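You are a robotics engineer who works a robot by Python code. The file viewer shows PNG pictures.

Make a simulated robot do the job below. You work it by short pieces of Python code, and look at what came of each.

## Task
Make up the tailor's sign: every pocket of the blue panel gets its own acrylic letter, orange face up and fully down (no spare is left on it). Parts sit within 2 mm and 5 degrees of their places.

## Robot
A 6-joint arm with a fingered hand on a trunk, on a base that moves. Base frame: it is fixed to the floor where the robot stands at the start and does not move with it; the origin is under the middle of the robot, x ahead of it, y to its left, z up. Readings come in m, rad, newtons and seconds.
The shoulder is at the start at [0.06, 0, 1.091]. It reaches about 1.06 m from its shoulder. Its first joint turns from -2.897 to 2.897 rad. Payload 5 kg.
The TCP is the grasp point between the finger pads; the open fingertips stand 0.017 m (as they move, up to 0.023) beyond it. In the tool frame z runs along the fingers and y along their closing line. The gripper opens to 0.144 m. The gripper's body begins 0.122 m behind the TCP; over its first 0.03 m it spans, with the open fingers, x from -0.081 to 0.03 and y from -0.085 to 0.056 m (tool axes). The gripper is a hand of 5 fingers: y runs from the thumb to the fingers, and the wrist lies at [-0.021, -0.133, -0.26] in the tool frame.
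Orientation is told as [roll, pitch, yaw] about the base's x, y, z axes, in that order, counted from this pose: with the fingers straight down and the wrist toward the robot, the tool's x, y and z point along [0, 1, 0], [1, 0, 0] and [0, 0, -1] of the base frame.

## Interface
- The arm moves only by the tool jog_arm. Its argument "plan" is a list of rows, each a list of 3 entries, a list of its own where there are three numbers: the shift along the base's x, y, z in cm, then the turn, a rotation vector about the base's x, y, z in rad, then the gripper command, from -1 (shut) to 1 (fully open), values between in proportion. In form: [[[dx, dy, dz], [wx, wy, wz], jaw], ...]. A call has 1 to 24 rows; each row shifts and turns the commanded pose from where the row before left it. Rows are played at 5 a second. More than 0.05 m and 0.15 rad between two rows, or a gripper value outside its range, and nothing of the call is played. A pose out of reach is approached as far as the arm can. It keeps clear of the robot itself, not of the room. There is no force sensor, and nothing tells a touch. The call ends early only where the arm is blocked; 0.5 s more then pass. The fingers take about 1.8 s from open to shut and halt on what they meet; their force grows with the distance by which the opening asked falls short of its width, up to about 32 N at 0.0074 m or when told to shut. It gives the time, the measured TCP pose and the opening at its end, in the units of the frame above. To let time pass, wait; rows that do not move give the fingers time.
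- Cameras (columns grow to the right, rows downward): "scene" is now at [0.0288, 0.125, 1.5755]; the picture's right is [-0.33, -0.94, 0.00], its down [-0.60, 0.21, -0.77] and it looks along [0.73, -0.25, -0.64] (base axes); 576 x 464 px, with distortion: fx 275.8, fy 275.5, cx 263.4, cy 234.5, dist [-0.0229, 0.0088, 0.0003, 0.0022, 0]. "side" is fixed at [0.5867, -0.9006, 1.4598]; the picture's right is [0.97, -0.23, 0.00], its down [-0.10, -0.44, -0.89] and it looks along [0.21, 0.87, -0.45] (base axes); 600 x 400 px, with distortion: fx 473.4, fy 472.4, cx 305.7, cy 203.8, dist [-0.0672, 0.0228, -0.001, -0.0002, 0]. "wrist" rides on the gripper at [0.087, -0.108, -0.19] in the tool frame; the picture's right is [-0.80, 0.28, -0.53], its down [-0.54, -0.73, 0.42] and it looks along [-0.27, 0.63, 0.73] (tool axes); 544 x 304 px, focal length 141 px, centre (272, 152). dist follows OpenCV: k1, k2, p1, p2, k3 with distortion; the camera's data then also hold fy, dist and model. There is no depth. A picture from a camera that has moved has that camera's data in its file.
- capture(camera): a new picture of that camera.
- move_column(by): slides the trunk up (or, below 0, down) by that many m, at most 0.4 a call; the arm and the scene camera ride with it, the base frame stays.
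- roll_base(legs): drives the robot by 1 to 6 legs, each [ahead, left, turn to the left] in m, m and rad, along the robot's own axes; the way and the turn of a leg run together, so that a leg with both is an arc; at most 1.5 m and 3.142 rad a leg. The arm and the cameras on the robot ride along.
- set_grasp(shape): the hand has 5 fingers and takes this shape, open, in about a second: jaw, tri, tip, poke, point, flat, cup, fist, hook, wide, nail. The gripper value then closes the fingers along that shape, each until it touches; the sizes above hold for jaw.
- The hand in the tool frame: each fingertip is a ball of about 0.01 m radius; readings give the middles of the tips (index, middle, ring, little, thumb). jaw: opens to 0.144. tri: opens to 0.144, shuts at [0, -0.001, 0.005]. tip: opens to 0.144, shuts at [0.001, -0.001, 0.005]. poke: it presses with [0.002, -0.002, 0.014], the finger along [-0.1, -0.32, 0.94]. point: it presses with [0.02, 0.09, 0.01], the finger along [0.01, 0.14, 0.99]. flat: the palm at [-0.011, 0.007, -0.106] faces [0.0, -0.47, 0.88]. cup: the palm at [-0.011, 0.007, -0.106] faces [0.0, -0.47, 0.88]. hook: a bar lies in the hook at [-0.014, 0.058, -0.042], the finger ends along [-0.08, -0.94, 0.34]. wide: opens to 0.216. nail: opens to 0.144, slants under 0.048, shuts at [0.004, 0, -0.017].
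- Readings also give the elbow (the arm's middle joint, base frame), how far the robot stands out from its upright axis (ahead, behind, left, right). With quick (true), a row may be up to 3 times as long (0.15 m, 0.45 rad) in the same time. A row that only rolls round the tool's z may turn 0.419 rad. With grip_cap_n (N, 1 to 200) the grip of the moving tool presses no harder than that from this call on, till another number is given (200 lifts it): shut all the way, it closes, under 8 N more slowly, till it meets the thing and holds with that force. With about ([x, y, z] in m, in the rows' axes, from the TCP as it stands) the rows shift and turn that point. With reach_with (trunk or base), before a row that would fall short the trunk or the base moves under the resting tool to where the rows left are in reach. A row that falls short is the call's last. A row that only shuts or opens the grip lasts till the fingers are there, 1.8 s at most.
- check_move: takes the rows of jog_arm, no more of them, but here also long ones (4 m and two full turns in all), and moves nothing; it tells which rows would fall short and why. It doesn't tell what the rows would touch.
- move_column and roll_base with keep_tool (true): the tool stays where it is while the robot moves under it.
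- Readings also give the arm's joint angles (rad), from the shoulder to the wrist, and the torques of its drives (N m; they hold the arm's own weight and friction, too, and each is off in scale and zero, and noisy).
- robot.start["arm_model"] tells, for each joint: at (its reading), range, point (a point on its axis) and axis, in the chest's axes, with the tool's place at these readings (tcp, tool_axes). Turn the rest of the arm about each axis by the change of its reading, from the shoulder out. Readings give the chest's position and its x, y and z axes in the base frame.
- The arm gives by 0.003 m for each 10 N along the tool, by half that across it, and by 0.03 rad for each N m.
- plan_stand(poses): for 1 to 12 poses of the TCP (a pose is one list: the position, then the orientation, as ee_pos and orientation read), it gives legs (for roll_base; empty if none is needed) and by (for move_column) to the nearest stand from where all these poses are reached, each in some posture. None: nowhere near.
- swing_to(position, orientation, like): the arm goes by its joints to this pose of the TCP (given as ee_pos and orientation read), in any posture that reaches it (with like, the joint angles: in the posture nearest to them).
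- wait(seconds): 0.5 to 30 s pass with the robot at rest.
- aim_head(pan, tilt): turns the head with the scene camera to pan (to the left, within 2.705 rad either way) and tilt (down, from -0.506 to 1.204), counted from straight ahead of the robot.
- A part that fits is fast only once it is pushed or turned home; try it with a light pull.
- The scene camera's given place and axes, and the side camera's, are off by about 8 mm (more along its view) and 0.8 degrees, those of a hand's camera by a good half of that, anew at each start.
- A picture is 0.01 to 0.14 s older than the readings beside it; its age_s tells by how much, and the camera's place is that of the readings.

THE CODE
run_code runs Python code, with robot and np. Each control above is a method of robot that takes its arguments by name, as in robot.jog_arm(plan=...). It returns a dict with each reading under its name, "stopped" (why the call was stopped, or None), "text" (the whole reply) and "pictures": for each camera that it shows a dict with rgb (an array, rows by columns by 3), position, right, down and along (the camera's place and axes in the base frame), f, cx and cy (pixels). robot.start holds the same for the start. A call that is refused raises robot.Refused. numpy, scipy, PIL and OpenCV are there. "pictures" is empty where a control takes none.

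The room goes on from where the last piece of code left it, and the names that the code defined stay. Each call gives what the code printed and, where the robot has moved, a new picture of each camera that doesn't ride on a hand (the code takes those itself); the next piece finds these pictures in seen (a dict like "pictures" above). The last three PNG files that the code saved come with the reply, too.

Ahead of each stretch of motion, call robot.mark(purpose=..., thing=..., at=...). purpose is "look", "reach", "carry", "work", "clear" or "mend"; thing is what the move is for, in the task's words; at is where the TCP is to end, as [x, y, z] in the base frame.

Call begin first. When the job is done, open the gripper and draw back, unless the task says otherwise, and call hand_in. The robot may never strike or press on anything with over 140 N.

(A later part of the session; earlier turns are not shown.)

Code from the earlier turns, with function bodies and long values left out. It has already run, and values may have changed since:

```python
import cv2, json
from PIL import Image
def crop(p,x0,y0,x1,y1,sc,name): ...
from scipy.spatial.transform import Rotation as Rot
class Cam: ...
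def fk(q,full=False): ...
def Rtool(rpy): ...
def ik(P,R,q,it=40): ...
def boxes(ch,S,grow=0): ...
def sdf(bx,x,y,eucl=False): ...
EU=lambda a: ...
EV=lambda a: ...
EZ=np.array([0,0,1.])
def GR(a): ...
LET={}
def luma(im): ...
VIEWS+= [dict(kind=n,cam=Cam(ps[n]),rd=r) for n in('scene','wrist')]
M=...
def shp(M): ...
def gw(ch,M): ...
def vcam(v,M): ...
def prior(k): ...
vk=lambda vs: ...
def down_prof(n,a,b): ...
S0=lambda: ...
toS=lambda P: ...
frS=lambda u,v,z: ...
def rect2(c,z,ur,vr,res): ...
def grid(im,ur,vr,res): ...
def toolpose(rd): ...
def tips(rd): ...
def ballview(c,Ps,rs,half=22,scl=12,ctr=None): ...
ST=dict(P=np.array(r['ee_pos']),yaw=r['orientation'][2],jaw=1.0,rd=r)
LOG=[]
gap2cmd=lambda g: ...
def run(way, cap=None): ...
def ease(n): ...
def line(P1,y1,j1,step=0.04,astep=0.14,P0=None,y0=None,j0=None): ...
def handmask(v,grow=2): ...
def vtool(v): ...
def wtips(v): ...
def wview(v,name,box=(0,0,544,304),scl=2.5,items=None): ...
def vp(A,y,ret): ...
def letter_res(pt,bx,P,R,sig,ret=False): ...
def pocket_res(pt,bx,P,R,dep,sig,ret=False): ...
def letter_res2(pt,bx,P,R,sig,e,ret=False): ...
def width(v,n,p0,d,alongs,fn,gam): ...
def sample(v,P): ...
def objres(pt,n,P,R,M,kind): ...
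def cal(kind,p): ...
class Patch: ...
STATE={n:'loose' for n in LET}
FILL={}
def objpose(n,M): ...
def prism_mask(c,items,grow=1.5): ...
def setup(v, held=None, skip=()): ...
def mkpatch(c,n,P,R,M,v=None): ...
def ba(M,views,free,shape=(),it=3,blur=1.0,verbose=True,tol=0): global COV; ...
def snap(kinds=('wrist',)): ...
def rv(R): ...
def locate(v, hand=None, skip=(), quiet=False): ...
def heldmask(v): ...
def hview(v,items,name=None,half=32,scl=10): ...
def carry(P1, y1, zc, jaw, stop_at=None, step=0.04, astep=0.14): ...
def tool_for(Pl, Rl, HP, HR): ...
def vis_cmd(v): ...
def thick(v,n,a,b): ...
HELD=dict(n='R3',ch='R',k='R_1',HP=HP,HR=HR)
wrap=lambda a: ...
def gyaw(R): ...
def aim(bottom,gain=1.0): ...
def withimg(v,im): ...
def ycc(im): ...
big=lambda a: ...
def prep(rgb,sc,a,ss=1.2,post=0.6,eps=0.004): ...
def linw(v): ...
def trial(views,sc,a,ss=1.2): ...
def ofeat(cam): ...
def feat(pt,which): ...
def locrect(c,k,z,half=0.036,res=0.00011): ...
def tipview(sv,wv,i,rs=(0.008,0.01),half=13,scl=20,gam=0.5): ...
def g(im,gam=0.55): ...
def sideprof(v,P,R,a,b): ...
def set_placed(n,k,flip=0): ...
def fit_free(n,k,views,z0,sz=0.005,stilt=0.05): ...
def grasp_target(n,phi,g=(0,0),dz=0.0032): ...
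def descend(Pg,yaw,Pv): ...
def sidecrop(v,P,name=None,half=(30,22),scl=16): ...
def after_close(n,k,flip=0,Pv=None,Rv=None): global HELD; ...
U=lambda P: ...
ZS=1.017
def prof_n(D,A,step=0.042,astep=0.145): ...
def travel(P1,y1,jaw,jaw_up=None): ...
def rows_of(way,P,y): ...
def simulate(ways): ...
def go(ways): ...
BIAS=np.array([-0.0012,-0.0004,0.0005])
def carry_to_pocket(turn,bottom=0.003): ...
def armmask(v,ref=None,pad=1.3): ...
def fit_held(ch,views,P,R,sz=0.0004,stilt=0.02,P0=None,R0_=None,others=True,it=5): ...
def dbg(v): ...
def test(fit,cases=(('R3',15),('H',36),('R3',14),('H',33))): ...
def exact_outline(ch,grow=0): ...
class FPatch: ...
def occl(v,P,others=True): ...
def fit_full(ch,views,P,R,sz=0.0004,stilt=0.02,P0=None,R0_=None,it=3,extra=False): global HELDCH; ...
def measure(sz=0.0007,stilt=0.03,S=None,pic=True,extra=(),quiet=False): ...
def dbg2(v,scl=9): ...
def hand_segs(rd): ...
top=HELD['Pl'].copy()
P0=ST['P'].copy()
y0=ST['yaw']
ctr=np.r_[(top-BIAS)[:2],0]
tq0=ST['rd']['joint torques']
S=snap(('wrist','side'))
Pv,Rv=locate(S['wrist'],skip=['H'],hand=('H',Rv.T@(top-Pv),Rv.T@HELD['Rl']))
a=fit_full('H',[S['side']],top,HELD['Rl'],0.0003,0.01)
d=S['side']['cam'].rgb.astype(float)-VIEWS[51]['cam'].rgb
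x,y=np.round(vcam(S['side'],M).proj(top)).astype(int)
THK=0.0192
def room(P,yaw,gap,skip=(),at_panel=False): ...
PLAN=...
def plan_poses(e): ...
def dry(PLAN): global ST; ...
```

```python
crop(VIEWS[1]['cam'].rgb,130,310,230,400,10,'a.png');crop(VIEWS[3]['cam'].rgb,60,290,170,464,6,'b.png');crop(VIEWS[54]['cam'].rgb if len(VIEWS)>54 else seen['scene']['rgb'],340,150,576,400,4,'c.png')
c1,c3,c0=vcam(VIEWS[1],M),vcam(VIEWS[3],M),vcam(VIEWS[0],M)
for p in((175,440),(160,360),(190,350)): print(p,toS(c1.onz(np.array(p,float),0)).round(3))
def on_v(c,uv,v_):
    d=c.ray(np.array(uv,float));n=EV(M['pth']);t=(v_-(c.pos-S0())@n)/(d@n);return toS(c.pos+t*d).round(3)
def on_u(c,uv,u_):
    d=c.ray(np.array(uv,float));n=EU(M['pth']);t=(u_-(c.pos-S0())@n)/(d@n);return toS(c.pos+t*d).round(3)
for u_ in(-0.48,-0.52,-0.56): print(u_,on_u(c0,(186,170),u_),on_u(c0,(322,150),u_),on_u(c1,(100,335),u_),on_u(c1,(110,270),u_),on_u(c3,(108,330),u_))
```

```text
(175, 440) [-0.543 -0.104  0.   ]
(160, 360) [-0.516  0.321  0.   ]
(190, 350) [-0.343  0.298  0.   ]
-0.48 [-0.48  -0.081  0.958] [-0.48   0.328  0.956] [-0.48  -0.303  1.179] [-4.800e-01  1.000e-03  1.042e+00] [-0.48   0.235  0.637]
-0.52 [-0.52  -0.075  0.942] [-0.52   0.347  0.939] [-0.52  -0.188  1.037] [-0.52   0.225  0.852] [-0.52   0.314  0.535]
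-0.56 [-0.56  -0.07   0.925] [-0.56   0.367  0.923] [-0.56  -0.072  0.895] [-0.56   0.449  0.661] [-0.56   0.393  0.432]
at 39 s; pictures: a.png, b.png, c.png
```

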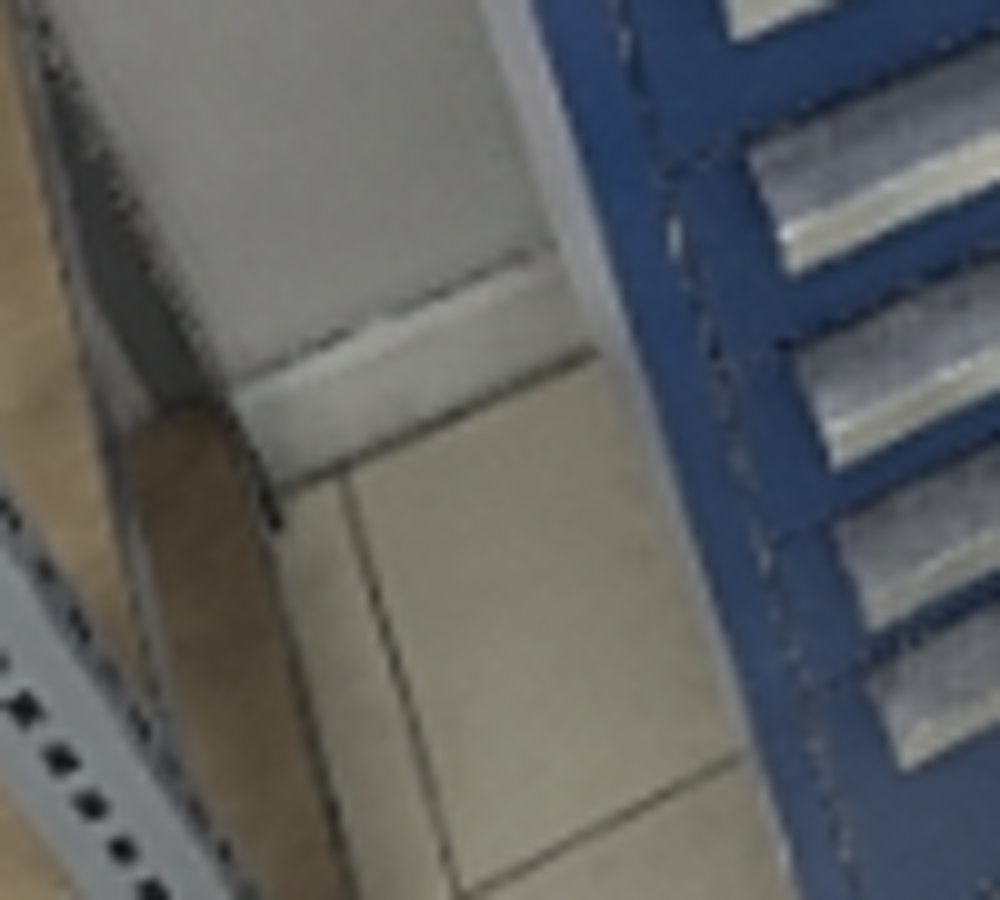

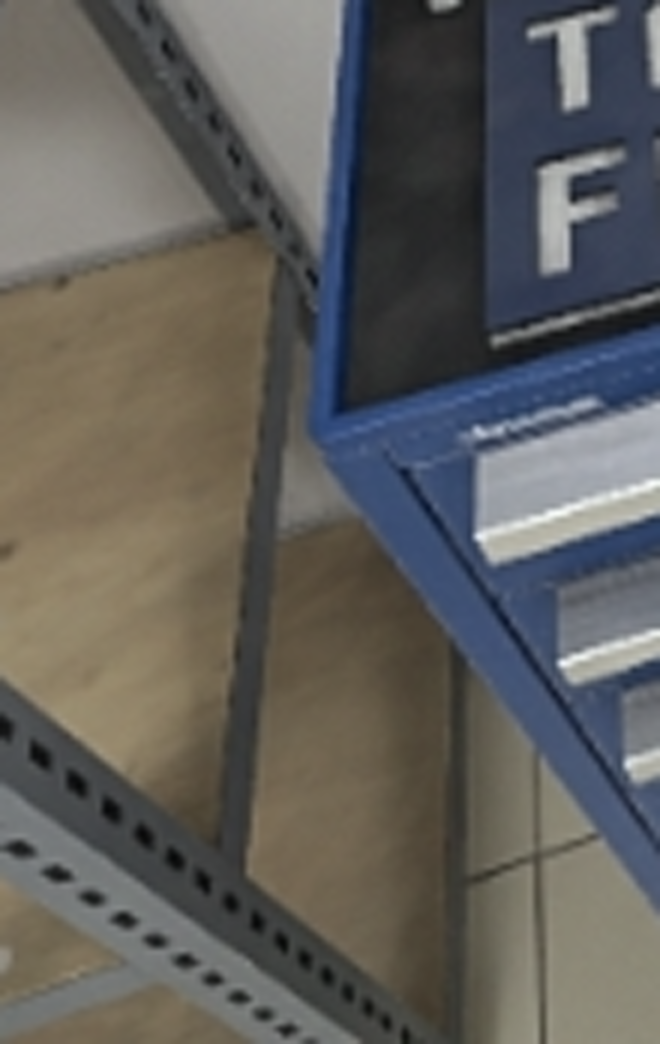

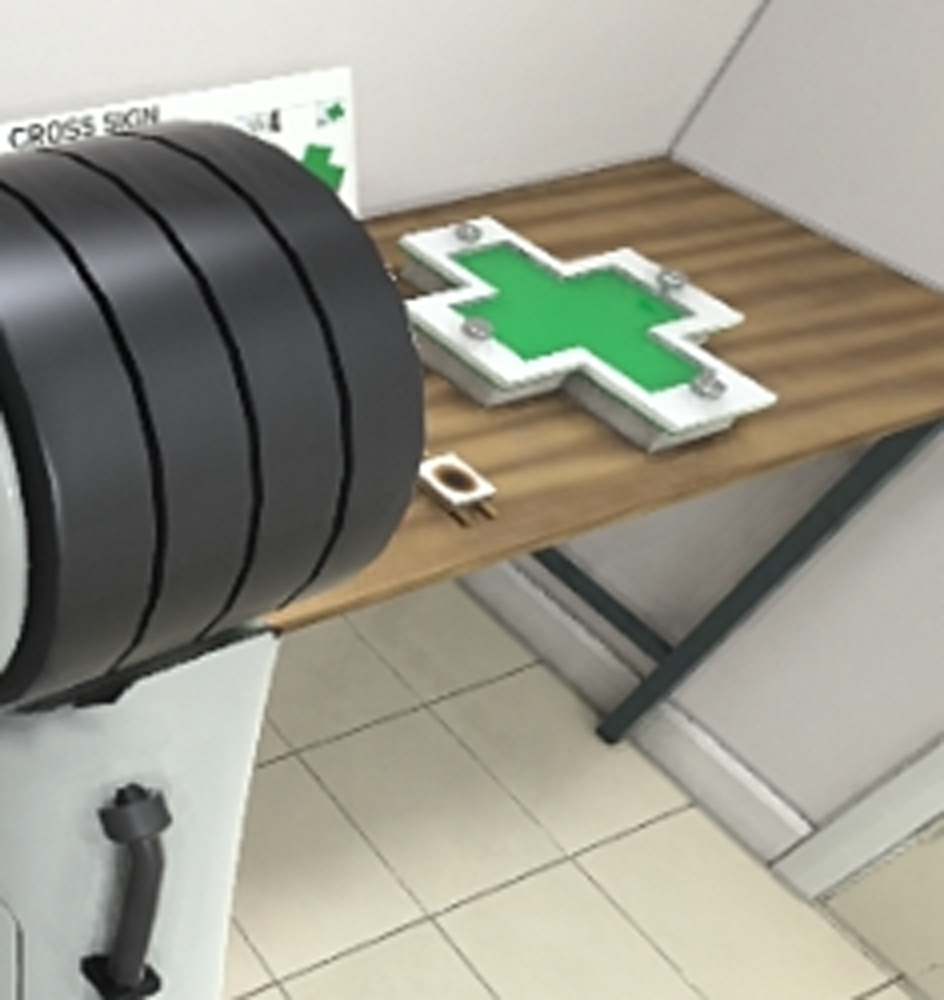

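```python
for p in((158.2,359),(173,352),(189,344.7)): print('skirting foot',toS(c1.onz(np.array(p,float),0)).round(3))
def line_pts(v,a,b,n=25,hw=4):
    Y=luma(v['cam'].rgb.astype(np.float32));a,b=np.array(a,float),np.array(b,float);d=(b-a)/np.linalg.norm(b-a);nn=np.array([-d[1],d[0]]);t=np.arange(-hw,hw+.01,0.1);o=[]
    for f in np.linspace(0,1,n):
        p=a+(b-a)*f;uv=(p+t[:,None]*nn).astype(np.float32);y=np.mean([cv2.remap(Y,(uv[:,0]+k*d[0]).astype(np.float32)[None],(uv[:,1]+k*d[1]).astype(np.float32)[None],cv2.INTER_CUBIC)[0] for k in(-1,0,1)],0)
        y=y-np.linspace(y[:8].mean(),y[-8:].mean(),len(y));w=np.clip(-y-0.5*(-y).max(),0,None);o.append(p+nn*(w@t)/w.sum())
    return np.array(o)
L={1:line_pts(VIEWS[1],(517,4),(480,80)),3:line_pts(VIEWS[3],(573,100),(546,128)),13:line_pts(VIEWS[13],(573,100),(514,178)),11:line_pts(VIEWS[11],(319,2),(306,21),8,3)}
A=[];b=[]
for i,uv in L.items():
    c=vcam(VIEWS[i],M);d=c.ray(uv)@GR(M['pth']);az=np.arctan2(d[:,1],d[:,0]);o=toS(c.pos);print(i,o.round(3),np.degrees(np.median(az)).round(2),np.degrees(az.std()).round(2))
    n=np.array([-np.sin(np.median(az)),np.cos(np.median(az))]);A.append(n);b.append(n@o[:2])
print(np.linalg.lstsq(np.array(A),np.array(b),rcond=None)[0],[np.linalg.solve(np.array([A[0],A[j]]),[b[0],b[j]]).round(3) for j in(1,2,3)])
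crop(VIEWS[1]['cam'].rgb,430,0,576,130,7,'a.png');crop(VIEWS[11]['cam'].rgb,190,0,360,130,7,'b.png')
```

```text
skirting foot [-0.524  0.332  0.   ]
skirting foot [-0.437  0.334  0.   ]
skirting foot [-0.339  0.334  0.   ]
1 [-0.367 -0.63   1.579] 26.23 0.01
3 [-0.114 -0.489  1.58 ] 25.79 0.38
13 [-0.113 -0.488  1.579] 25.75 0.33
11 [0.077 0.223 1.217] 4.68 0.01
[1.6216945  0.34920993] [array([1.564, 0.321]), array([1.532, 0.305]), array([1.621, 0.349])]
at 39 s; pictures: a.png, b.png
```

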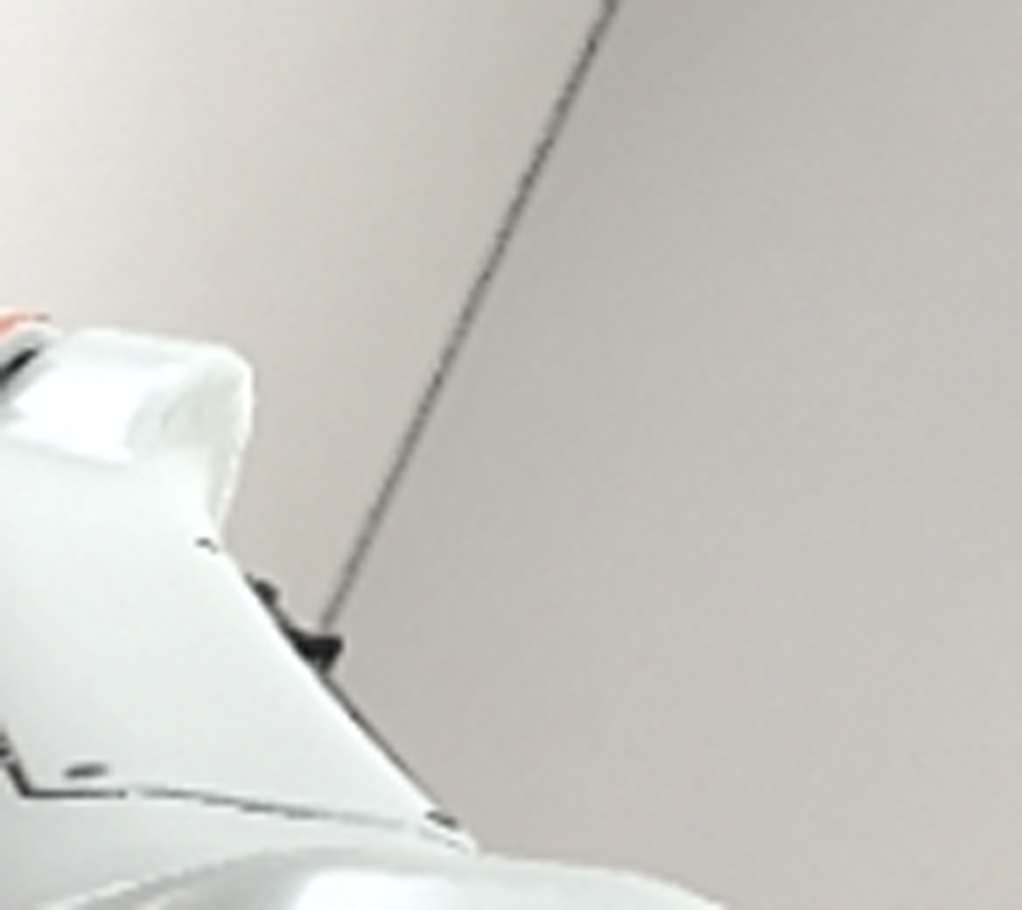

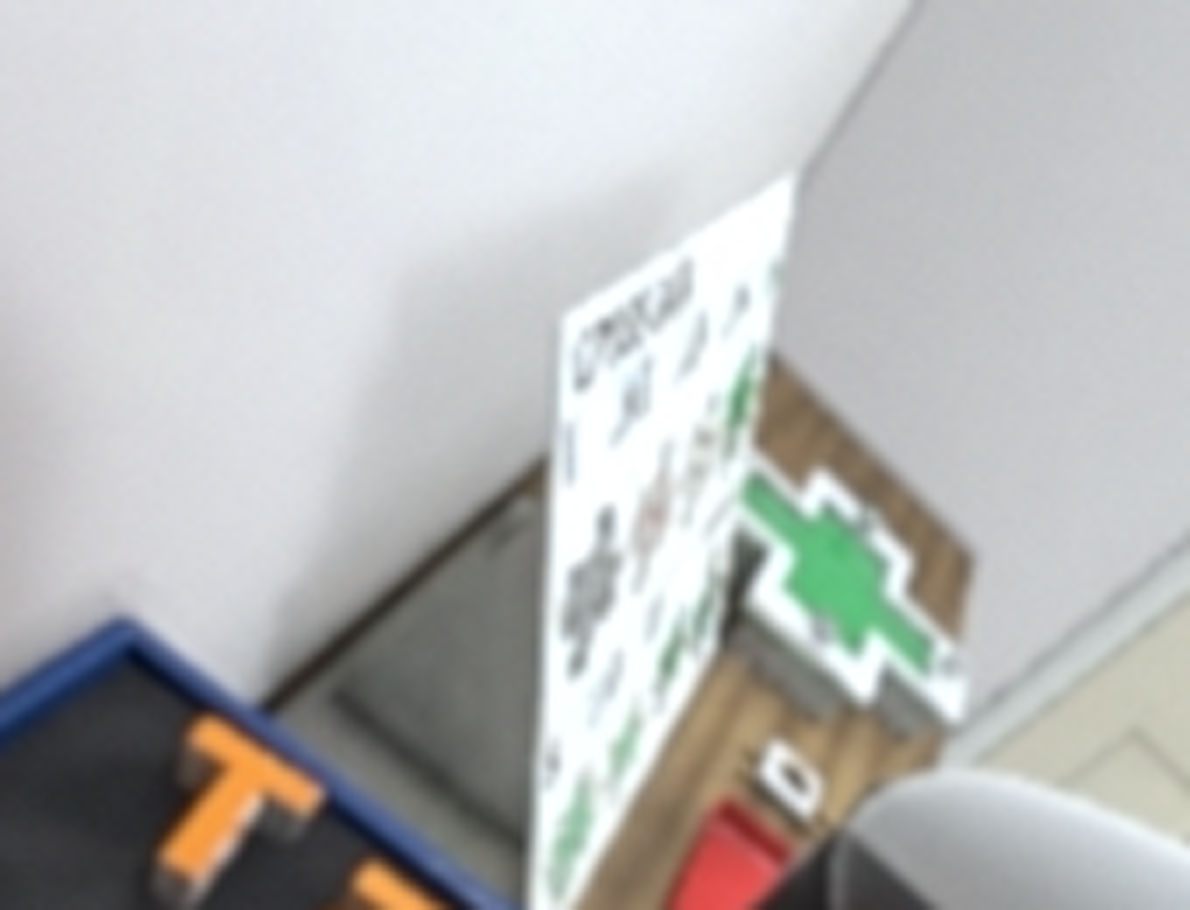

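```python
for P,y,j,rd in LOG:
    x,y_,hd=rd['robot x, y, heading'];a=(np.array(rd['ee_pos'])[:2]-[x,y_])@[np.cos(hd),np.sin(hd)]
    print(round(np.degrees(y-hd)),round(rd['finger_gap']*1000),round((rd['stands out'][0]-a)*1000,1),end=' | ')
print();print('base v',toS([0.2038,-0.2296,0]))
c=vcam(VIEWS[39],M);v=VIEWS[39];P,R=vtool(VIEWS[38]);x0,y0,x1,y1=350,205,500,345;im=g(cv2.resize(c.rgb[y0:y1,x0:x1],None,fx=8,fy=8,interpolation=cv2.INTER_CUBIC),0.7).copy()
for xx,col in((-0.056,(255,0,0)),(-0.01,(0,255,0)),(0.012,(0,200,255))):
    for yy in(0.04,0.05,0.06):
        uv=(c.proj(P+np.array([[xx,yy,-0.03],[xx,yy,-0.11]])@R.T)-[x0,y0]+.5)*8;cv2.line(im,tuple(uv[0].astype(int)),tuple(uv[1].astype(int)),col,1)
Image.fromarray(im).save('a.png')
```

```text
-30 67 70.7 | -61 57 52.5 | -87 48 96.1 | -87 48 96.5 | -87 37 96.4 | -90 34 103.0 | -21 35 64.4 | -90 36 103.9 | -89 36 101.7 | -88 34 100.5 | -90 34 102.1 | -90 45 102.4 | -8 43 67.3 | -8 43 65.7 | -8 35 63.3 | -90 35 105.4 | -90 35 101.7 | -90 35 101.4 | -90 35 102.3 | -90 44 102.3 | -90 6 104.3 | -90 5 102.3 | -90 5 101.7 | 
base v [ 0.01545402 -0.51620385  0.        ]
at 39 s; pictures: a.png
```

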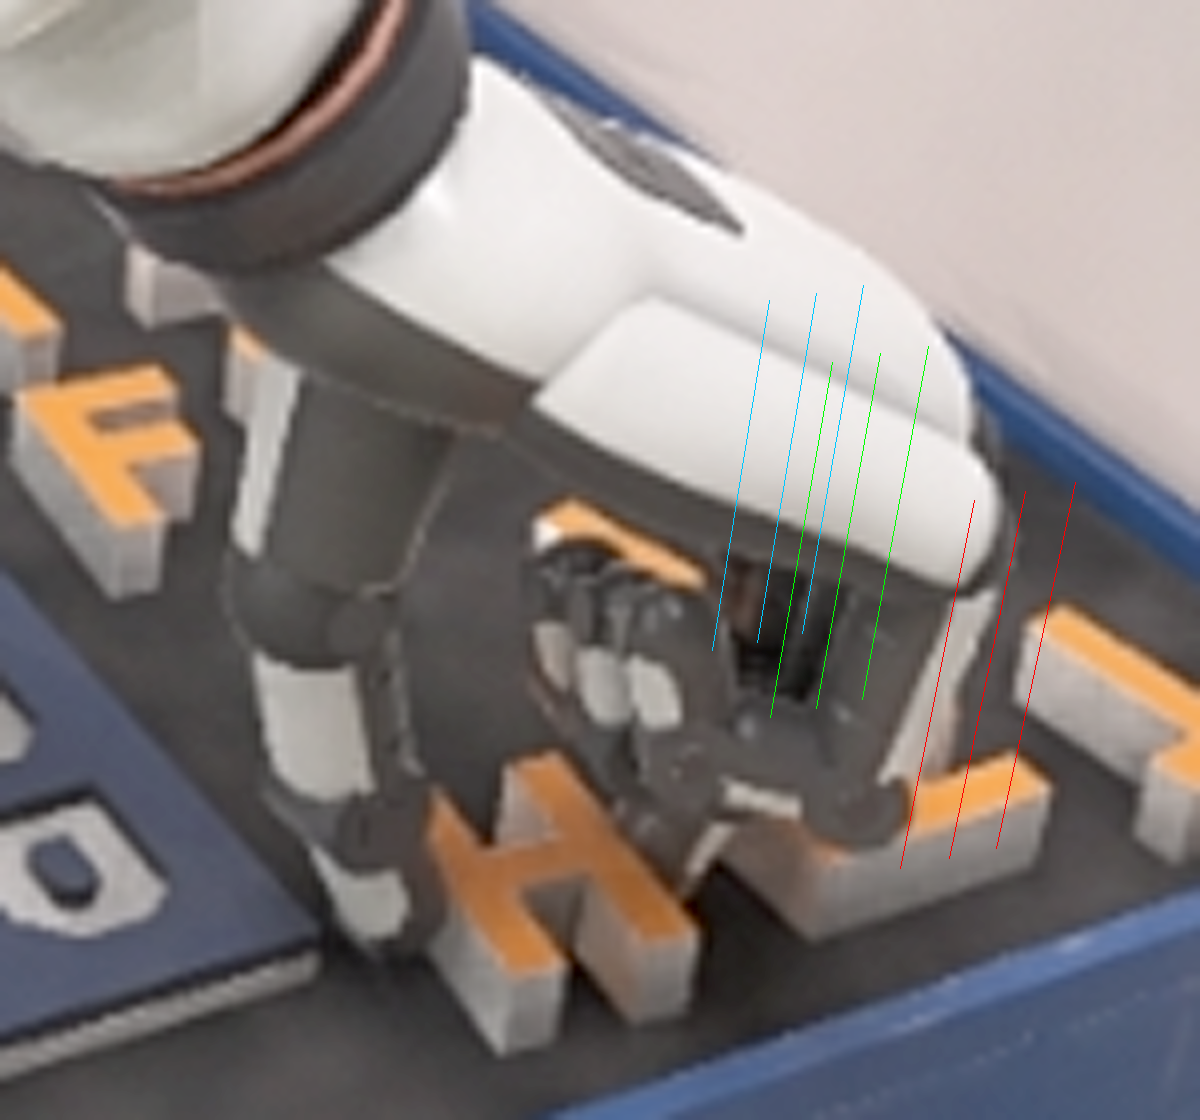

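```python
def Rfull(yaw,tilt):
    # tilt: (roll about the closing line, pitch about the tool's x), degrees; pitch>0 lifts the index
    return Rtool([0,0,yaw])@Rot.from_rotvec([0,np.radians(tilt[0]),0]).as_matrix()@Rot.from_rotvec([-np.radians(tilt[1]),0,0]).as_matrix()
ST['tilt']=np.zeros(2)
def norm_way(way): return [(np.array(w[0]),w[1],w[2],np.array(w[3] if len(w)>3 else ST['tilt'],float)) for w in way]
def run(way,cap=None):
    way=norm_way(way);rows=[];P,R=ST['P'],Rfull(ST['yaw'],ST['tilt'])
    for P1,y1,j,tl in way:
        R1=Rfull(y1,tl);rows.append([[float(a) for a in (P1-P)*100],[float(a) for a in Rot.from_matrix(R1@R.T).as_rotvec()],float(j)]);P,R=P1,R1
    kw={} if cap is None else dict(grip_cap_n=cap)
    rd=robot.jog_arm(plan=rows,**kw)
    ST.update(P=P,yaw=y1,jaw=j,rd=rd,tilt=tl);LOG.append((P.copy(),y1,j,rd));f=np.array(rd['fingertips'])*1000
    ah=toS(np.r_[rd['robot x, y, heading'][:2],0])[1]+rd['stands out'][0]
    print(f" t {rd['t']} n {len(rows)} err",((np.array(rd['ee_pos'])-P)*1000).round(1),rv(Rtool(rd['orientation'])@R.T).round(1),'gap',round(rd['finger_gap']*1000,1),f[0],f[4],'tq',rd['joint torques'][1],rd['joint torques'][3],'front %.3f'%ah,rd['stopped'] or '')
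    if rd['stopped']: print(rd['text']);raise RuntimeError('stopped')
    return rd
def snap(kinds=('wrist',)):
    out={}
    for k in kinds:
        p=robot.capture(camera=k)['pictures'][k];c=Cam(p);c.kind=k;R=Rfull(ST['yaw'],ST['tilt'])
        v=dict(kind=k,cam=c,rd=ST['rd'],id=len(VIEWS),objs=[],cmd=(ST['P'].copy(),ST['yaw']),Rcmd=R,tool=(ST['P']+BIAS,R),age=p['age_s'])
        VIEWS.append(v);out[k]=v
        for j in range(6): M[f"v{v['id']}.{j}"]=0.
    return out
def locate(v,hand=None,skip=(),quiet=False):
    for bl,it in((2,1),(1,4)):
        held=None
        if hand: P,R=vtool(v);held=(hand[0],P+R@hand[1],R@hand[2])
        setup(v,held,skip);sd_,stat=ba(M,[v],vk([v]),it=it,blur=bl,verbose=False,tol=0.5)
    P,R=vtool(v);st=stat[v['id']];v['stat']=st;c=vcam(v,M);C=COV[1];d=c.R.T@(P-c.pos);J=c.R@np.c_[np.eye(3),-np.array([[0,-d[2],d[1]],[d[2],0,-d[0]],[-d[1],d[0],0]])]
    Rc=v.get('Rcmd',Rtool([0,0,v['cmd'][1]]))
    if not quiet: print(f"  view {v['id']} n {len(st)} res {np.median([b for a,b in st]) if st else 0:.1f} vis-cmd",((P-v['cmd'][0])*1000).round(1),rv(R@Rc.T).round(2),'sd',(np.sqrt(np.diag(J@C@J.T))*1000).round(2),'bad',[(a,round(float(b))) for a,b in st if b>13])
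    return P,R
def travel(P1,y1,jaw,tilt=None):
    P0,y0,j0,t0=ST['P'].copy(),ST['yaw'],ST['jaw'],ST['tilt'];t1=t0 if tilt is None else np.array(tilt,float);up=[];dn=[]
    if P0[2]<ZS-0.004:
        dz=ZS-P0[2];up=[(np.r_[P0[:2],P0[2]+dz*a],y0,j0,t0) for a in ((0.18,0.55,1) if dz>0.03 else (0.35,1))]
    za=up[-1][0][2] if up else P0[2];zb=max(ZS,P1[2]);D=np.linalg.norm((P1-P0)[:2]);A=np.hypot(y1-y0,np.radians(np.linalg.norm(t1-t0)))
    mid=[(np.r_[P0[:2]+(P1-P0)[:2]*a,za+(zb-za)*a+min(0.014,D*0.08)*np.sin(np.pi*a)**0.8*(a<0.9999)],y0+(y1-y0)*a,j0+(jaw-j0)*min(1,a*1.6),t0+(t1-t0)*a) for a in np.minimum(prof_n(D,A),0.99999999)]
    if P1[2]<zb-0.001: dn=[(np.r_[P1[:2],zb+(P1[2]-zb)*a],y1,jaw,t1) for a in((0.3,0.75,1) if zb-P1[2]>0.012 else (1,))]
    way=up+mid+dn
    if len(way)<=24: return [way]
    if len(up+mid)<=24: return [up+mid,dn]
    if len(mid+dn)<=24: return [up,mid+dn]
    return [w for w in(up+mid[:len(mid)//2],mid[len(mid)//2:]+dn) if w]
def spheres(jaw):
    gp=(jaw+1)*72 if jaw>-0.99 else ST.get('w',39)-3
    return [((17,np.interp(gp,[5,35,46,59,67],[42,48,51,55,56]),-36),13),((17,43,-90),13),((-11,45,-45),13),((-11,45,-95),13),((-35,40,-52),13),((-60,30,-60),13),((-65,35,-100),13),((-69,-20,-130),13),((-69,-70,-170),13),((87,-108,-195),16),((87,-125,-230),16),((0,gp/2+11,4),11)]
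def simulate(ways):
    rd=ST['rd'];Rc=np.array(rd['chest axes']);pc=np.array(rd['chest position']);q=np.array(rd['joint angles'],float);smin=9;dq=0;emax=0;vm=-9;um=9
    for P,y,j,tl in norm_way(sum(ways,[])):
        R=Rfull(y,tl);q2,e,sv=ik(Rc@(P-pc),Rc@R,q);dq=max(dq,np.abs(q2-q).max());q=q2;smin=min(smin,sv);emax=max(emax,e)
        sp=[(toS(P+R@np.array(a)/1000),r_/1000) for a,r_ in spheres(j)]+[(toS(p@Rc+pc),0.062) for p in fk(q,True)[2][3:]]
        vm=max(vm,max(p[1]+r_ for p,r_ in sp));um=min(um,min(p[0]-r_ for p,r_ in sp))
    return dict(err=round(float(emax)*1000,1),smin=round(float(smin),3),dq=round(float(dq),2),vmax=round(float(vm),4),umin=round(float(um),3),q=q.round(3).tolist())
def go(ways):
    sm=simulate(ways);print('  sim',{k:v for k,v in sm.items() if k!='q'});assert sm['err']<1 and sm['smin']>0.012 and sm['dq']<0.5 and sm['vmax']<0.3475 and sm['umin']>-0.50
    for w in ways: run(w)
TILT={'A':(12,0),'O2':(-22,0),'R1':(0,2.5),'S1':(0,2),'S2':(0,1.5),'O1':(0,1.5),'T1':(0,2)}
CZ=np.array([0,0,0.0085])
def plan_poses(e):
    n,k,phi,g_,w,fl,hy=e;tl=TILT.get(n,(0,0));P,R=objpose(n,M);yaw=M[n+'.th']+np.radians(phi);yaw=M['pth']+np.radians(hy)+wrap(yaw-M['pth']-np.radians(hy));assert abs(np.degrees(yaw-M['pth'])-hy)<6
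    g3=np.r_[np.array(g_)/1000,-0.0048];Pg=P+R@g3-Rfull(yaw,tl)@CZ
    Pk,Rk=objpose(k,M);Rk=GR(M['pth']+np.pi*fl);yt=M['pth']+wrap(np.radians(phi)+np.pi*fl+1e-6);Pt=Pk+[0,0,0.017]+Rk@g3-Rfull(yt,tl)@CZ
    return Pg,yaw,Pt,yt,tl
def dry(PLAN):
    global ST
    sv=(dict(STATE),dict(FILL),dict(ST),dict(M));ST=dict(ST);ST['rd']=dict(ST['rd'])
    for e in PLAN:
        n,k,phi,g_,w,fl,hy=e;Pg,yaw,Pt,yt,tl=plan_poses(e);o=[];ST['w']=w
        for P,y,j in((Pg,yaw,gap2cmd((w+3)/1000)),(Pt,yt,-1)):
            ways=travel(P,y,j,tl);sm=simulate(ways);ST.update(P=P,yaw=y,tilt=np.array(tl,float),jaw=-1 if j>-1 else gap2cmd((w+2)/1000));ST['rd']['joint angles']=sm['q'];o.append([sum(map(len,ways))]+list(sm.values())[:5])
        print(n,k,o)
    STATE.update(sv[0]);FILL.clear();FILL.update(sv[1]);ST=sv[2];M.clear();M.update(sv[3])
print('index up?',(Rfull(0,(0,5))@[0,0.03,0]).round(4),'camera side',(Rfull(-np.pi/2,(12,0))@[0.087,-0.108,-0.19]).round(3),(Rfull(-np.pi/2,(0,0))@[0.087,-0.108,-0.19]).round(3))
dry(PLAN)
```

```text
index up? [0.0299 0.     0.0026] camera side [0.046 0.108 0.204] [0.087 0.108 0.19 ]
T2 T_1 [[15, 0.0, 0.079, 0.1, 0.2452, -0.322], [20, 0.0, 0.07, 0.12, 0.2452, -0.355]]
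P2 P_1 [[13, 0.0, 0.047, 0.21, 0.1931, -0.34], [21, 0.0, 0.049, 0.22, 0.1915, -0.142]]
O4 O_1b [[13, 0.0, 0.089, 0.1, 0.2932, -0.084], [20, 0.0, 0.057, 0.42, 0.2932, -0.084]]
F3 F_2b [[10, 0.0, 0.05, 0.21, 0.1924, 0.009], [20, 0.0, 0.052, 0.34, 0.1912, -0.172]]
F2 F_2a [[15, 0.0, 0.065, 0.16, 0.2362, -0.41], [13, 0.0, 0.065, 0.13, 0.2362, -0.434]]
O3 O_1a [[18, 0.0, 0.08, 0.13, 0.2795, -0.434], [14, 0.0, 0.044, 0.13, 0.2777, -0.314]]
L2 L_2 [[12, 0.0, 0.047, 0.18, 0.275, -0.159], [16, 0.0, 0.045, 0.11, 0.275, -0.135]]
S1 S_1 [[16, 0.0, 0.047, 0.13, 0.3426, -0.039], [15, 0.0, 0.042, 0.13, 0.3407, -0.023]]
R1 R_2b [[15, 0.0, 0.044, 0.12, 0.3434, -0.162], [21, 0.0, 0.066, 0.23, 0.3417, -0.162]]
O1 O_2a [[21, 0.0, 0.074, 0.17, 0.3382, -0.31], [21, 0.0, 0.076, 0.19, 0.3365, -0.31]]
R2 R_2a [[15, 0.0, 0.081, 0.15, 0.3082, -0.074], [31, 0.0, 0.058, 0.29, 0.3082, -0.221]]
O2 O_2b [[16, 0.0, 0.083, 0.09, 0.332, -0.222], [20, 0.0, 0.03, 0.21, 0.332, -0.217]]
S2 S_2 [[16, 0.0, 0.032, 0.13, 0.3403, -0.032], [19, 0.0, 0.047, 0.12, 0.3387, -0.209]]
I2 I_2 [[14, 0.0, 0.049, 0.12, 0.1957, -0.403], [14, 0.0, 0.067, 0.11, 0.1939, -0.403]]
A A_1 [[18, 0.0, 0.069, 0.15, 0.3314, -0.301], [30, 0.0, 0.059, 0.35, 0.3314, -0.246]]
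L3 L_1 [[15, 0.0, 0.067, 0.1, 0.2886, -0.247], [30, 0.0, 0.062, 0.41, 0.2886, -0.315]]
I3 I_1 [[13, 0.0, 0.102, 0.06, 0.2334, -0.315], [20, 0.0, 0.055, 0.13, 0.2334, -0.248]]
T1 T_2 [[20, 0.0, 0.055, 0.22, 0.3387, -0.248], [20, 0.0, 0.075, 0.16, 0.3387, -0.109]]
at 39 s; pictures: none, as the robot has not moved
```

```python
_labels=FPatch.labels
def labels(s,P,R,thk=None):
    if thk is None and toS(P)[1]<0.085: thk=min(THK,P[2]-M['zp'])
    return _labels(s,P,R,thk)
FPatch.labels=labels
WORD=lambda k:{'1':'top','2':'bottom'}[k[2]]+' row'
def approach(e):
    global CUR
    n,k,phi,g_,w,fl,hy=e;Pg,yaw,Pt,yt,tl=plan_poses(e);ST['w']=w;CUR=dict(e=e)
    print(n,'->',k,'room',room(Pg,yaw,(w+3)/1000,[n]))
    ways=travel(Pg+[0,0,0.024]-BIAS,yaw,gap2cmd((w+3)/1000),tl)
    robot.mark(purpose='reach',thing=f'letter {n[0]}',at=[float(a) for a in Pg]);go(ways)
    v=snap()['wrist'];Pv,Rv=locate(v);CUR['hv']=v
    # the letter itself, as seen now
    P,R=objpose(n,M);STATE[n]='held';a=fit_full(n[0],[v],P,R,0.0001,0.002);STATE[n]='loose';d=a[0]-P;dy=wrap(gyaw(a[1])-M[n+'.th'])
    print('  letter vs model',(d*1000).round(2),round(np.degrees(dy),2),a[3]);assert np.linalg.norm(d)<0.002 and abs(dy)<0.04
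    off=(Pv-ST['P'])*[0.7,0.7,0.4]+BIAS*[0.3,0.3,0.4];P1=Pg+d*0.5-off;z0=ST['P'][2]
    go([[(np.r_[P1[:2],z0+(P1[2]-z0)*f],yaw,ST['jaw']) for f in(0.3,0.75,1)]])
    S=snap(('wrist','side'));Pv,Rv=locate(S['wrist']);er=Rv.T@(Pg+d*0.5-Pv);print('  to target (tool axes)',(er*1000).round(1));CUR.update(S=S,Pv=Pv,Rv=Rv,er=er)
    return S
def grip():
    global HELD
    n,k,phi,g_,w,fl,hy=CUR['e'];er,Rv,Pv=CUR['er'],CUR['Rv'],CUR['Pv'];assert np.abs(er).max()<0.003
    way=[]
    if abs(er[0])>0.0012 or abs(er[1])>0.0008 or abs(er[2])>0.0008: way=[(ST['P']+Rv@er*0.8,ST['yaw'],ST['jaw'])]
    run(way+[(way[0][0] if way else ST['P'],ST['yaw'],-1.0)],cap=6)
    P,R=objpose(n,M);S=snap(('wrist','side'));STATE[n]='held';Pv,Rv=locate(S['wrist'],hand=(n[0],Rv.T@(P-Pv),Rv.T@R))
    for v in S.values(): v['tool']=(Pv,Rv)
    a=fit_held(n[0],[S['wrist']],P,R,0.0001,0.002,it=3);Pl,Rl,sd,info=fit_full(n[0],list(S.values()),a[0],a[1],0.0003,0.01,P,R)
    print('  moved (tool axes)',(Rv.T@(Pl-P)*1000).round(2),rv(Rl@R.T).round(2),info)
    HELD=dict(n=n,ch=n[0],k=k,flip=np.pi*fl,HP=Rv.T@(Pl-Pv),HR=Rv.T@Rl,S=S,Pl=Pl,Rl=Rl,Pv=Pv,Rv=Rv);print('  in hand',(HELD['HP']*1000).round(2))
    Image.fromarray(np.hstack([hview(S[kk],[(n[0],Pl,Rl,0,(0,255,0))],None,28,10) for kk in S])).save('b.png')
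    assert abs(ST['rd']['finger_gap']*1000-(w-4))<4
def hover(bottom=0.004):
    h=HELD;e=CUR['e'];Pg,yaw,Pt,yt,tl=plan_poses(e);Pk,Rk=objpose(h['k'],M)
    yt=yt+wrap(M['pth']+h['flip']-gyaw(Rfull(yt,tl)@h['HR']));Pt=Pk+[0,0,THK+bottom]-Rfull(yt,tl)@h['HP']
    assert abs(yt-plan_poses(e)[3])<0.1
    print('  room at pocket',room(Pt,yt,(e[4]+1)/1000,at_panel=True))
    robot.mark(purpose='carry',thing=f"letter {h['ch']} to its pocket in the {WORD(h['k'])} of the blue panel",at=[float(a) for a in Pt-[0,0,bottom+0.002]])
    go(travel(Pt-BIAS,yt,-1.0));return measure(quiet=True,sz=0.001)
def worst(e):
    ch=HELD['ch'];w=gw(ch,M)/2*1000;t=np.radians(abs(e[3]));return max(abs(e[0])+28*t,abs(e[1])+w*t)
def adjust(bottom=0.0017,gain=0.9):
    P1,y1=aim(bottom,gain);run([(P1,y1,-1.0)]);return measure(quiet=True,sz=0.001)
def nail_gap():
    h=HELD;t=np.radians(ST['tilt']);return h['Pv'][2]-M['zp']-(0.0202*np.cos(t[0])+0.005*abs(np.sin(t[0]))+0.025*abs(np.sin(t[1])))
def insert(gain=0.5):
    P1,y1=aim(0,gain if worst(HELD['e'])>0.35 else 0);P1[2]=ST['P'][2]-min(nail_gap()-0.0001,HELD['e'][2]/1000+0.003);z0=ST['P'][2]
    run([(np.r_[P1[:2],z0+(P1[2]-z0)*0.35],y1,-1.0),(P1,y1,-1.0)]);e=measure(quiet=True,sz=0.0015);print('  nail gap %.2f'%(nail_gap()*1000));return e
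def release(extra=2.0):
    h=HELD;n=h['n'];robot.mark(purpose='clear',thing=f"letter {h['ch']}",at=[float(a) for a in ST['P']+[0,0,0.03]])
    run([(ST['P'],ST['yaw'],gap2cmd((CUR['e'][4]+extra)/1000))])
    S=snap(('wrist','side'));Pk,Rk=objpose(h['k'],M);P0=Pk+[0,0,0.0141];R0_=GR(M['pth']+h['flip']);Pv,Rv=locate(S['wrist'],hand=(h['ch'],h['Rv'].T@(P0-h['Pv']),h['HR']))
    for v in S.values(): v['tool']=(Pv,Rv)
    a=fit_held(h['ch'],[S['wrist']],P0,R0_,0.005,0.05,it=4);a=fit_full(h['ch'],list(S.values()),a[0],a[1],0.005,0.06,P0,R0_,it=4)
    d=(a[0]-Pk)@Rk*1000;tl=(np.degrees(np.cross(EZ,a[1][:,2]))@Rk)[:2];dy=np.degrees(wrap(gyaw(a[1])-M['pth']-h['flip']))
    print(f"  RELEASED du {d[0]:.2f} dv {d[1]:.2f} top {d[2]:.2f} dyaw {dy:.2f} tilt {tl.round(1)} sd {a[2]}",a[3])
    it_=[(h['ch'],a[0],a[1],0,(0,255,0)),(h['ch'],Pk,R0_,M['grow'],(255,0,0))];Image.fromarray(np.hstack([hview(S[k],it_,None,28,10) for k in S])).save('c.png')
    h.update(Pl=a[0],Rl=a[1],Pv=Pv,Rv=Rv,S=S);ok=abs(d[2]-14.1)<max(0.7,2*a[2][2]) and np.abs(tl).max()<2.5
    if ok:
        set_placed(n,h['k'],h['flip']);dd=np.clip(d[:2]+0,-0.65,0.65)*0.8;p=Pk+Rk@np.r_[dd/1000,0];M[n+'q.x'],M[n+'q.y']=p[:2];M[n+'q.th']+=np.radians(np.clip(dy,-1,1))*0.6
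    return ok
S=approach(PLAN[0]);wview(S['wrist'],'a.png',(220,130,330,230),8);sidecrop(S['side'],CUR['Pv'],'b.png');
```

```text
T2 -> T_1 room [(17.7, 'F2'), (4.3, 'P2')]
  sim {'err': 0.0, 'smin': 0.079, 'dq': 0.1, 'vmax': 0.2465, 'umin': -0.322}
 t 42.9 n 15 err [0.1 0.1 0.5] [ 0.  0. -0.] gap 57.0 [ 0.2 39.8  6.2] [ -0.2 -40.7   4.2] tq -29.55 -13.27 front 0.248 
  view 54 n 25 res 3.3 vis-cmd [-1.4  0.4  0.6] [-0.09  0.1  -0.16] sd [0.02 0.02 0.05] bad []
  letter vs model [0.47 0.02 0.01] 0.03 [('wrist', 0.95, 2.5, 1.7)]
  sim {'err': 0.0, 'smin': 0.082, 'dq': 0.03, 'vmax': 0.2468, 'umin': -0.321}
 t 44.0 n 3 err [-0.5  0.4  0.8] [ 0.  0. -0.] gap 57.0 [ 0.2 39.8  6.2] [ -0.2 -40.7   4.2] tq -29.71 -13.01 front 0.248 
  view 55 n 25 res 3.6 vis-cmd [-1.4  0.3 -0. ] [-0.14  0.14 -0.23] sd [0.02 0.02 0.04] bad []
  to target (tool axes) [ 0.1  0.1 -0.5]
at 44 s; pictures: scene, side, a.png, b.png
```

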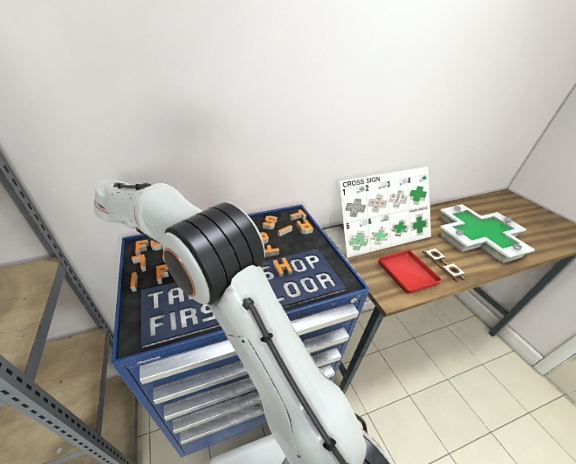

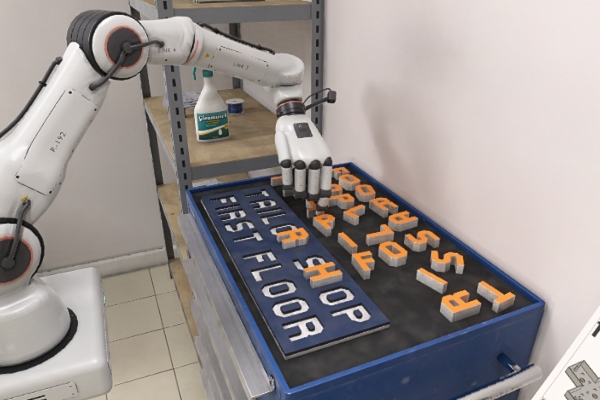

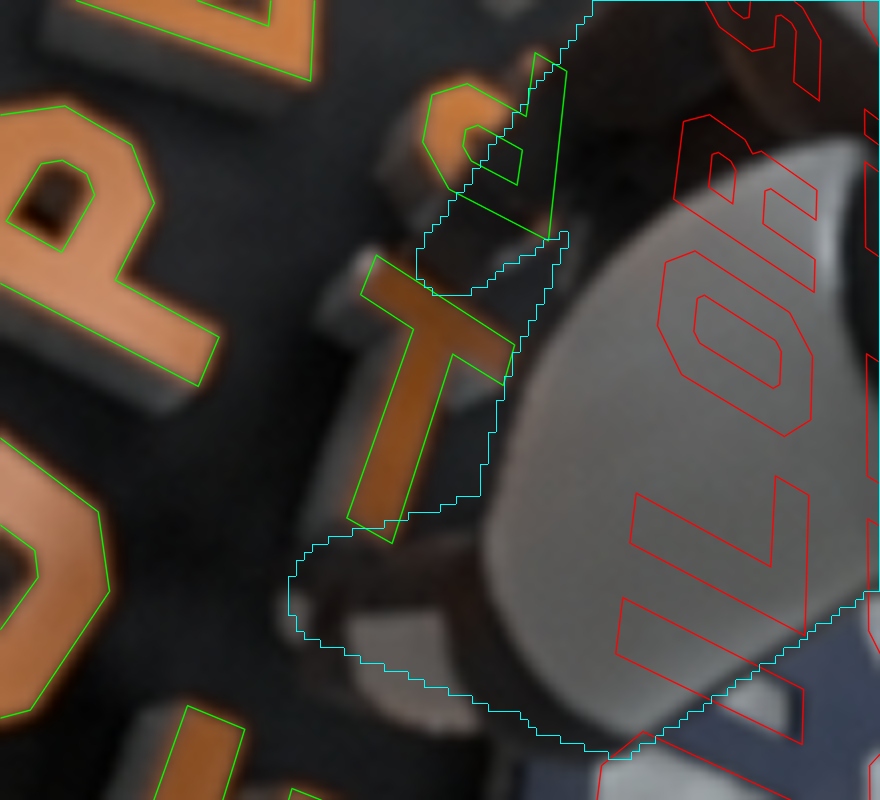

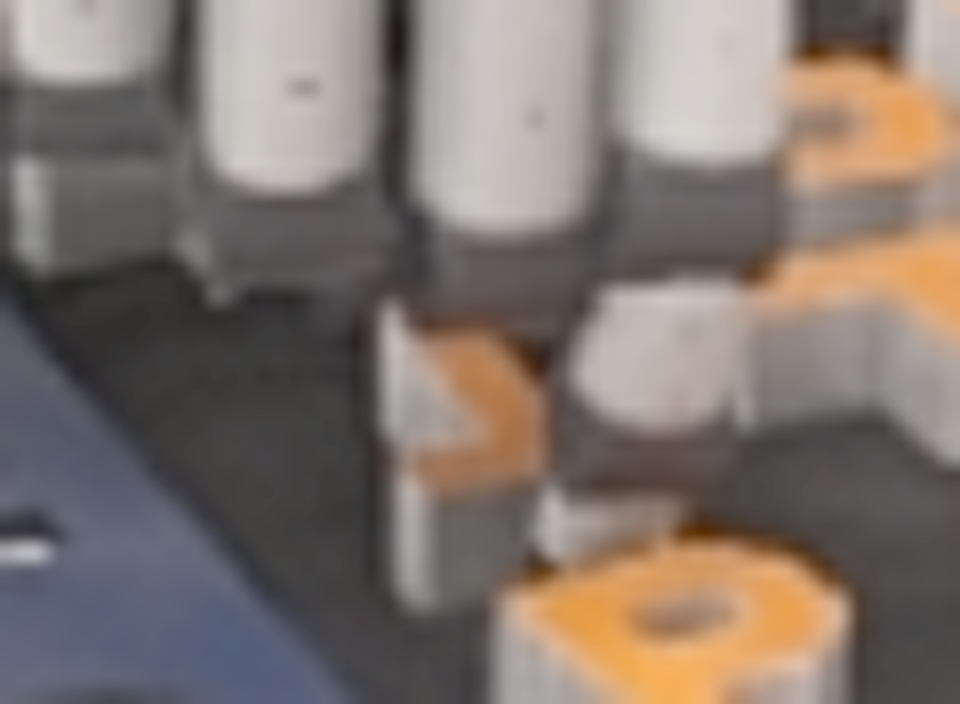

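```python
grip();e=hover();print(worst(e))
```

```text
t 45.1 n 1 err [-0.4  0.5  0.9] [ 0.  0. -0.] gap 53.1 [-0.1 35.7  4.9] [  0.2 -36.4   4.1] tq -29.41 -13.65 front 0.248 
  view 57 n 24 res 3.5 vis-cmd [-1.4  0.5  0.3] [-0.09  0.12 -0.21] sd [0.02 0.02 0.04] bad []
  moved (tool axes) [ 0.64 -0.28 -0.32] [-0.19 -0.08 -0.08] [('wrist', 0.92, 2.6, 2.2), ('side', 0.32, 5.9, 3.4)]
  in hand [0.44 0.05 3.3 ]
  room at pocket [(95.1, 'F2'), (15.4, 'F2')]
  sim {'err': 0.0, 'smin': 0.071, 'dq': 0.12, 'vmax': 0.2468, 'umin': -0.355}
 t 49.6 n 20 err [-0.9  1.3  0. ] [0.  0.3 0.1] gap 52.4 [-0.1 35.7  4.9] [  0.2 -36.4   4.1] tq -18.31 -15.44 front 0.111 
  view 59 n 17 res 5.1 vis-cmd [-0.4  0.3 -1.1] [0.01 0.11 0.05] sd [0.07 0.08 0.11] bad [('L_2', 23)]
  wrist: du -1.02 dv 0.68 bottom 2.91 dyaw -0.53 tilt [-0.8  0.5] sd [0.55 0.27 0.74 0.81 0.75 0.42] slip [-0.3  0.   0.5] [('wrist', 0.93, 2.5, 2.3)]
  both : du -0.99 dv 0.65 bottom 2.91 dyaw -0.37 tilt [-0.5  0.4] sd [0.21 0.12 0.19 0.67 0.5  0.34] slip [-0.3 -0.1  0.5] [('wrist', 0.93, 2.4, 2.3), ('side', 0.76, 8.1, 3.4)]
1.1752245765668448
at 50 s; pictures: scene, side, b.png, a.png
```

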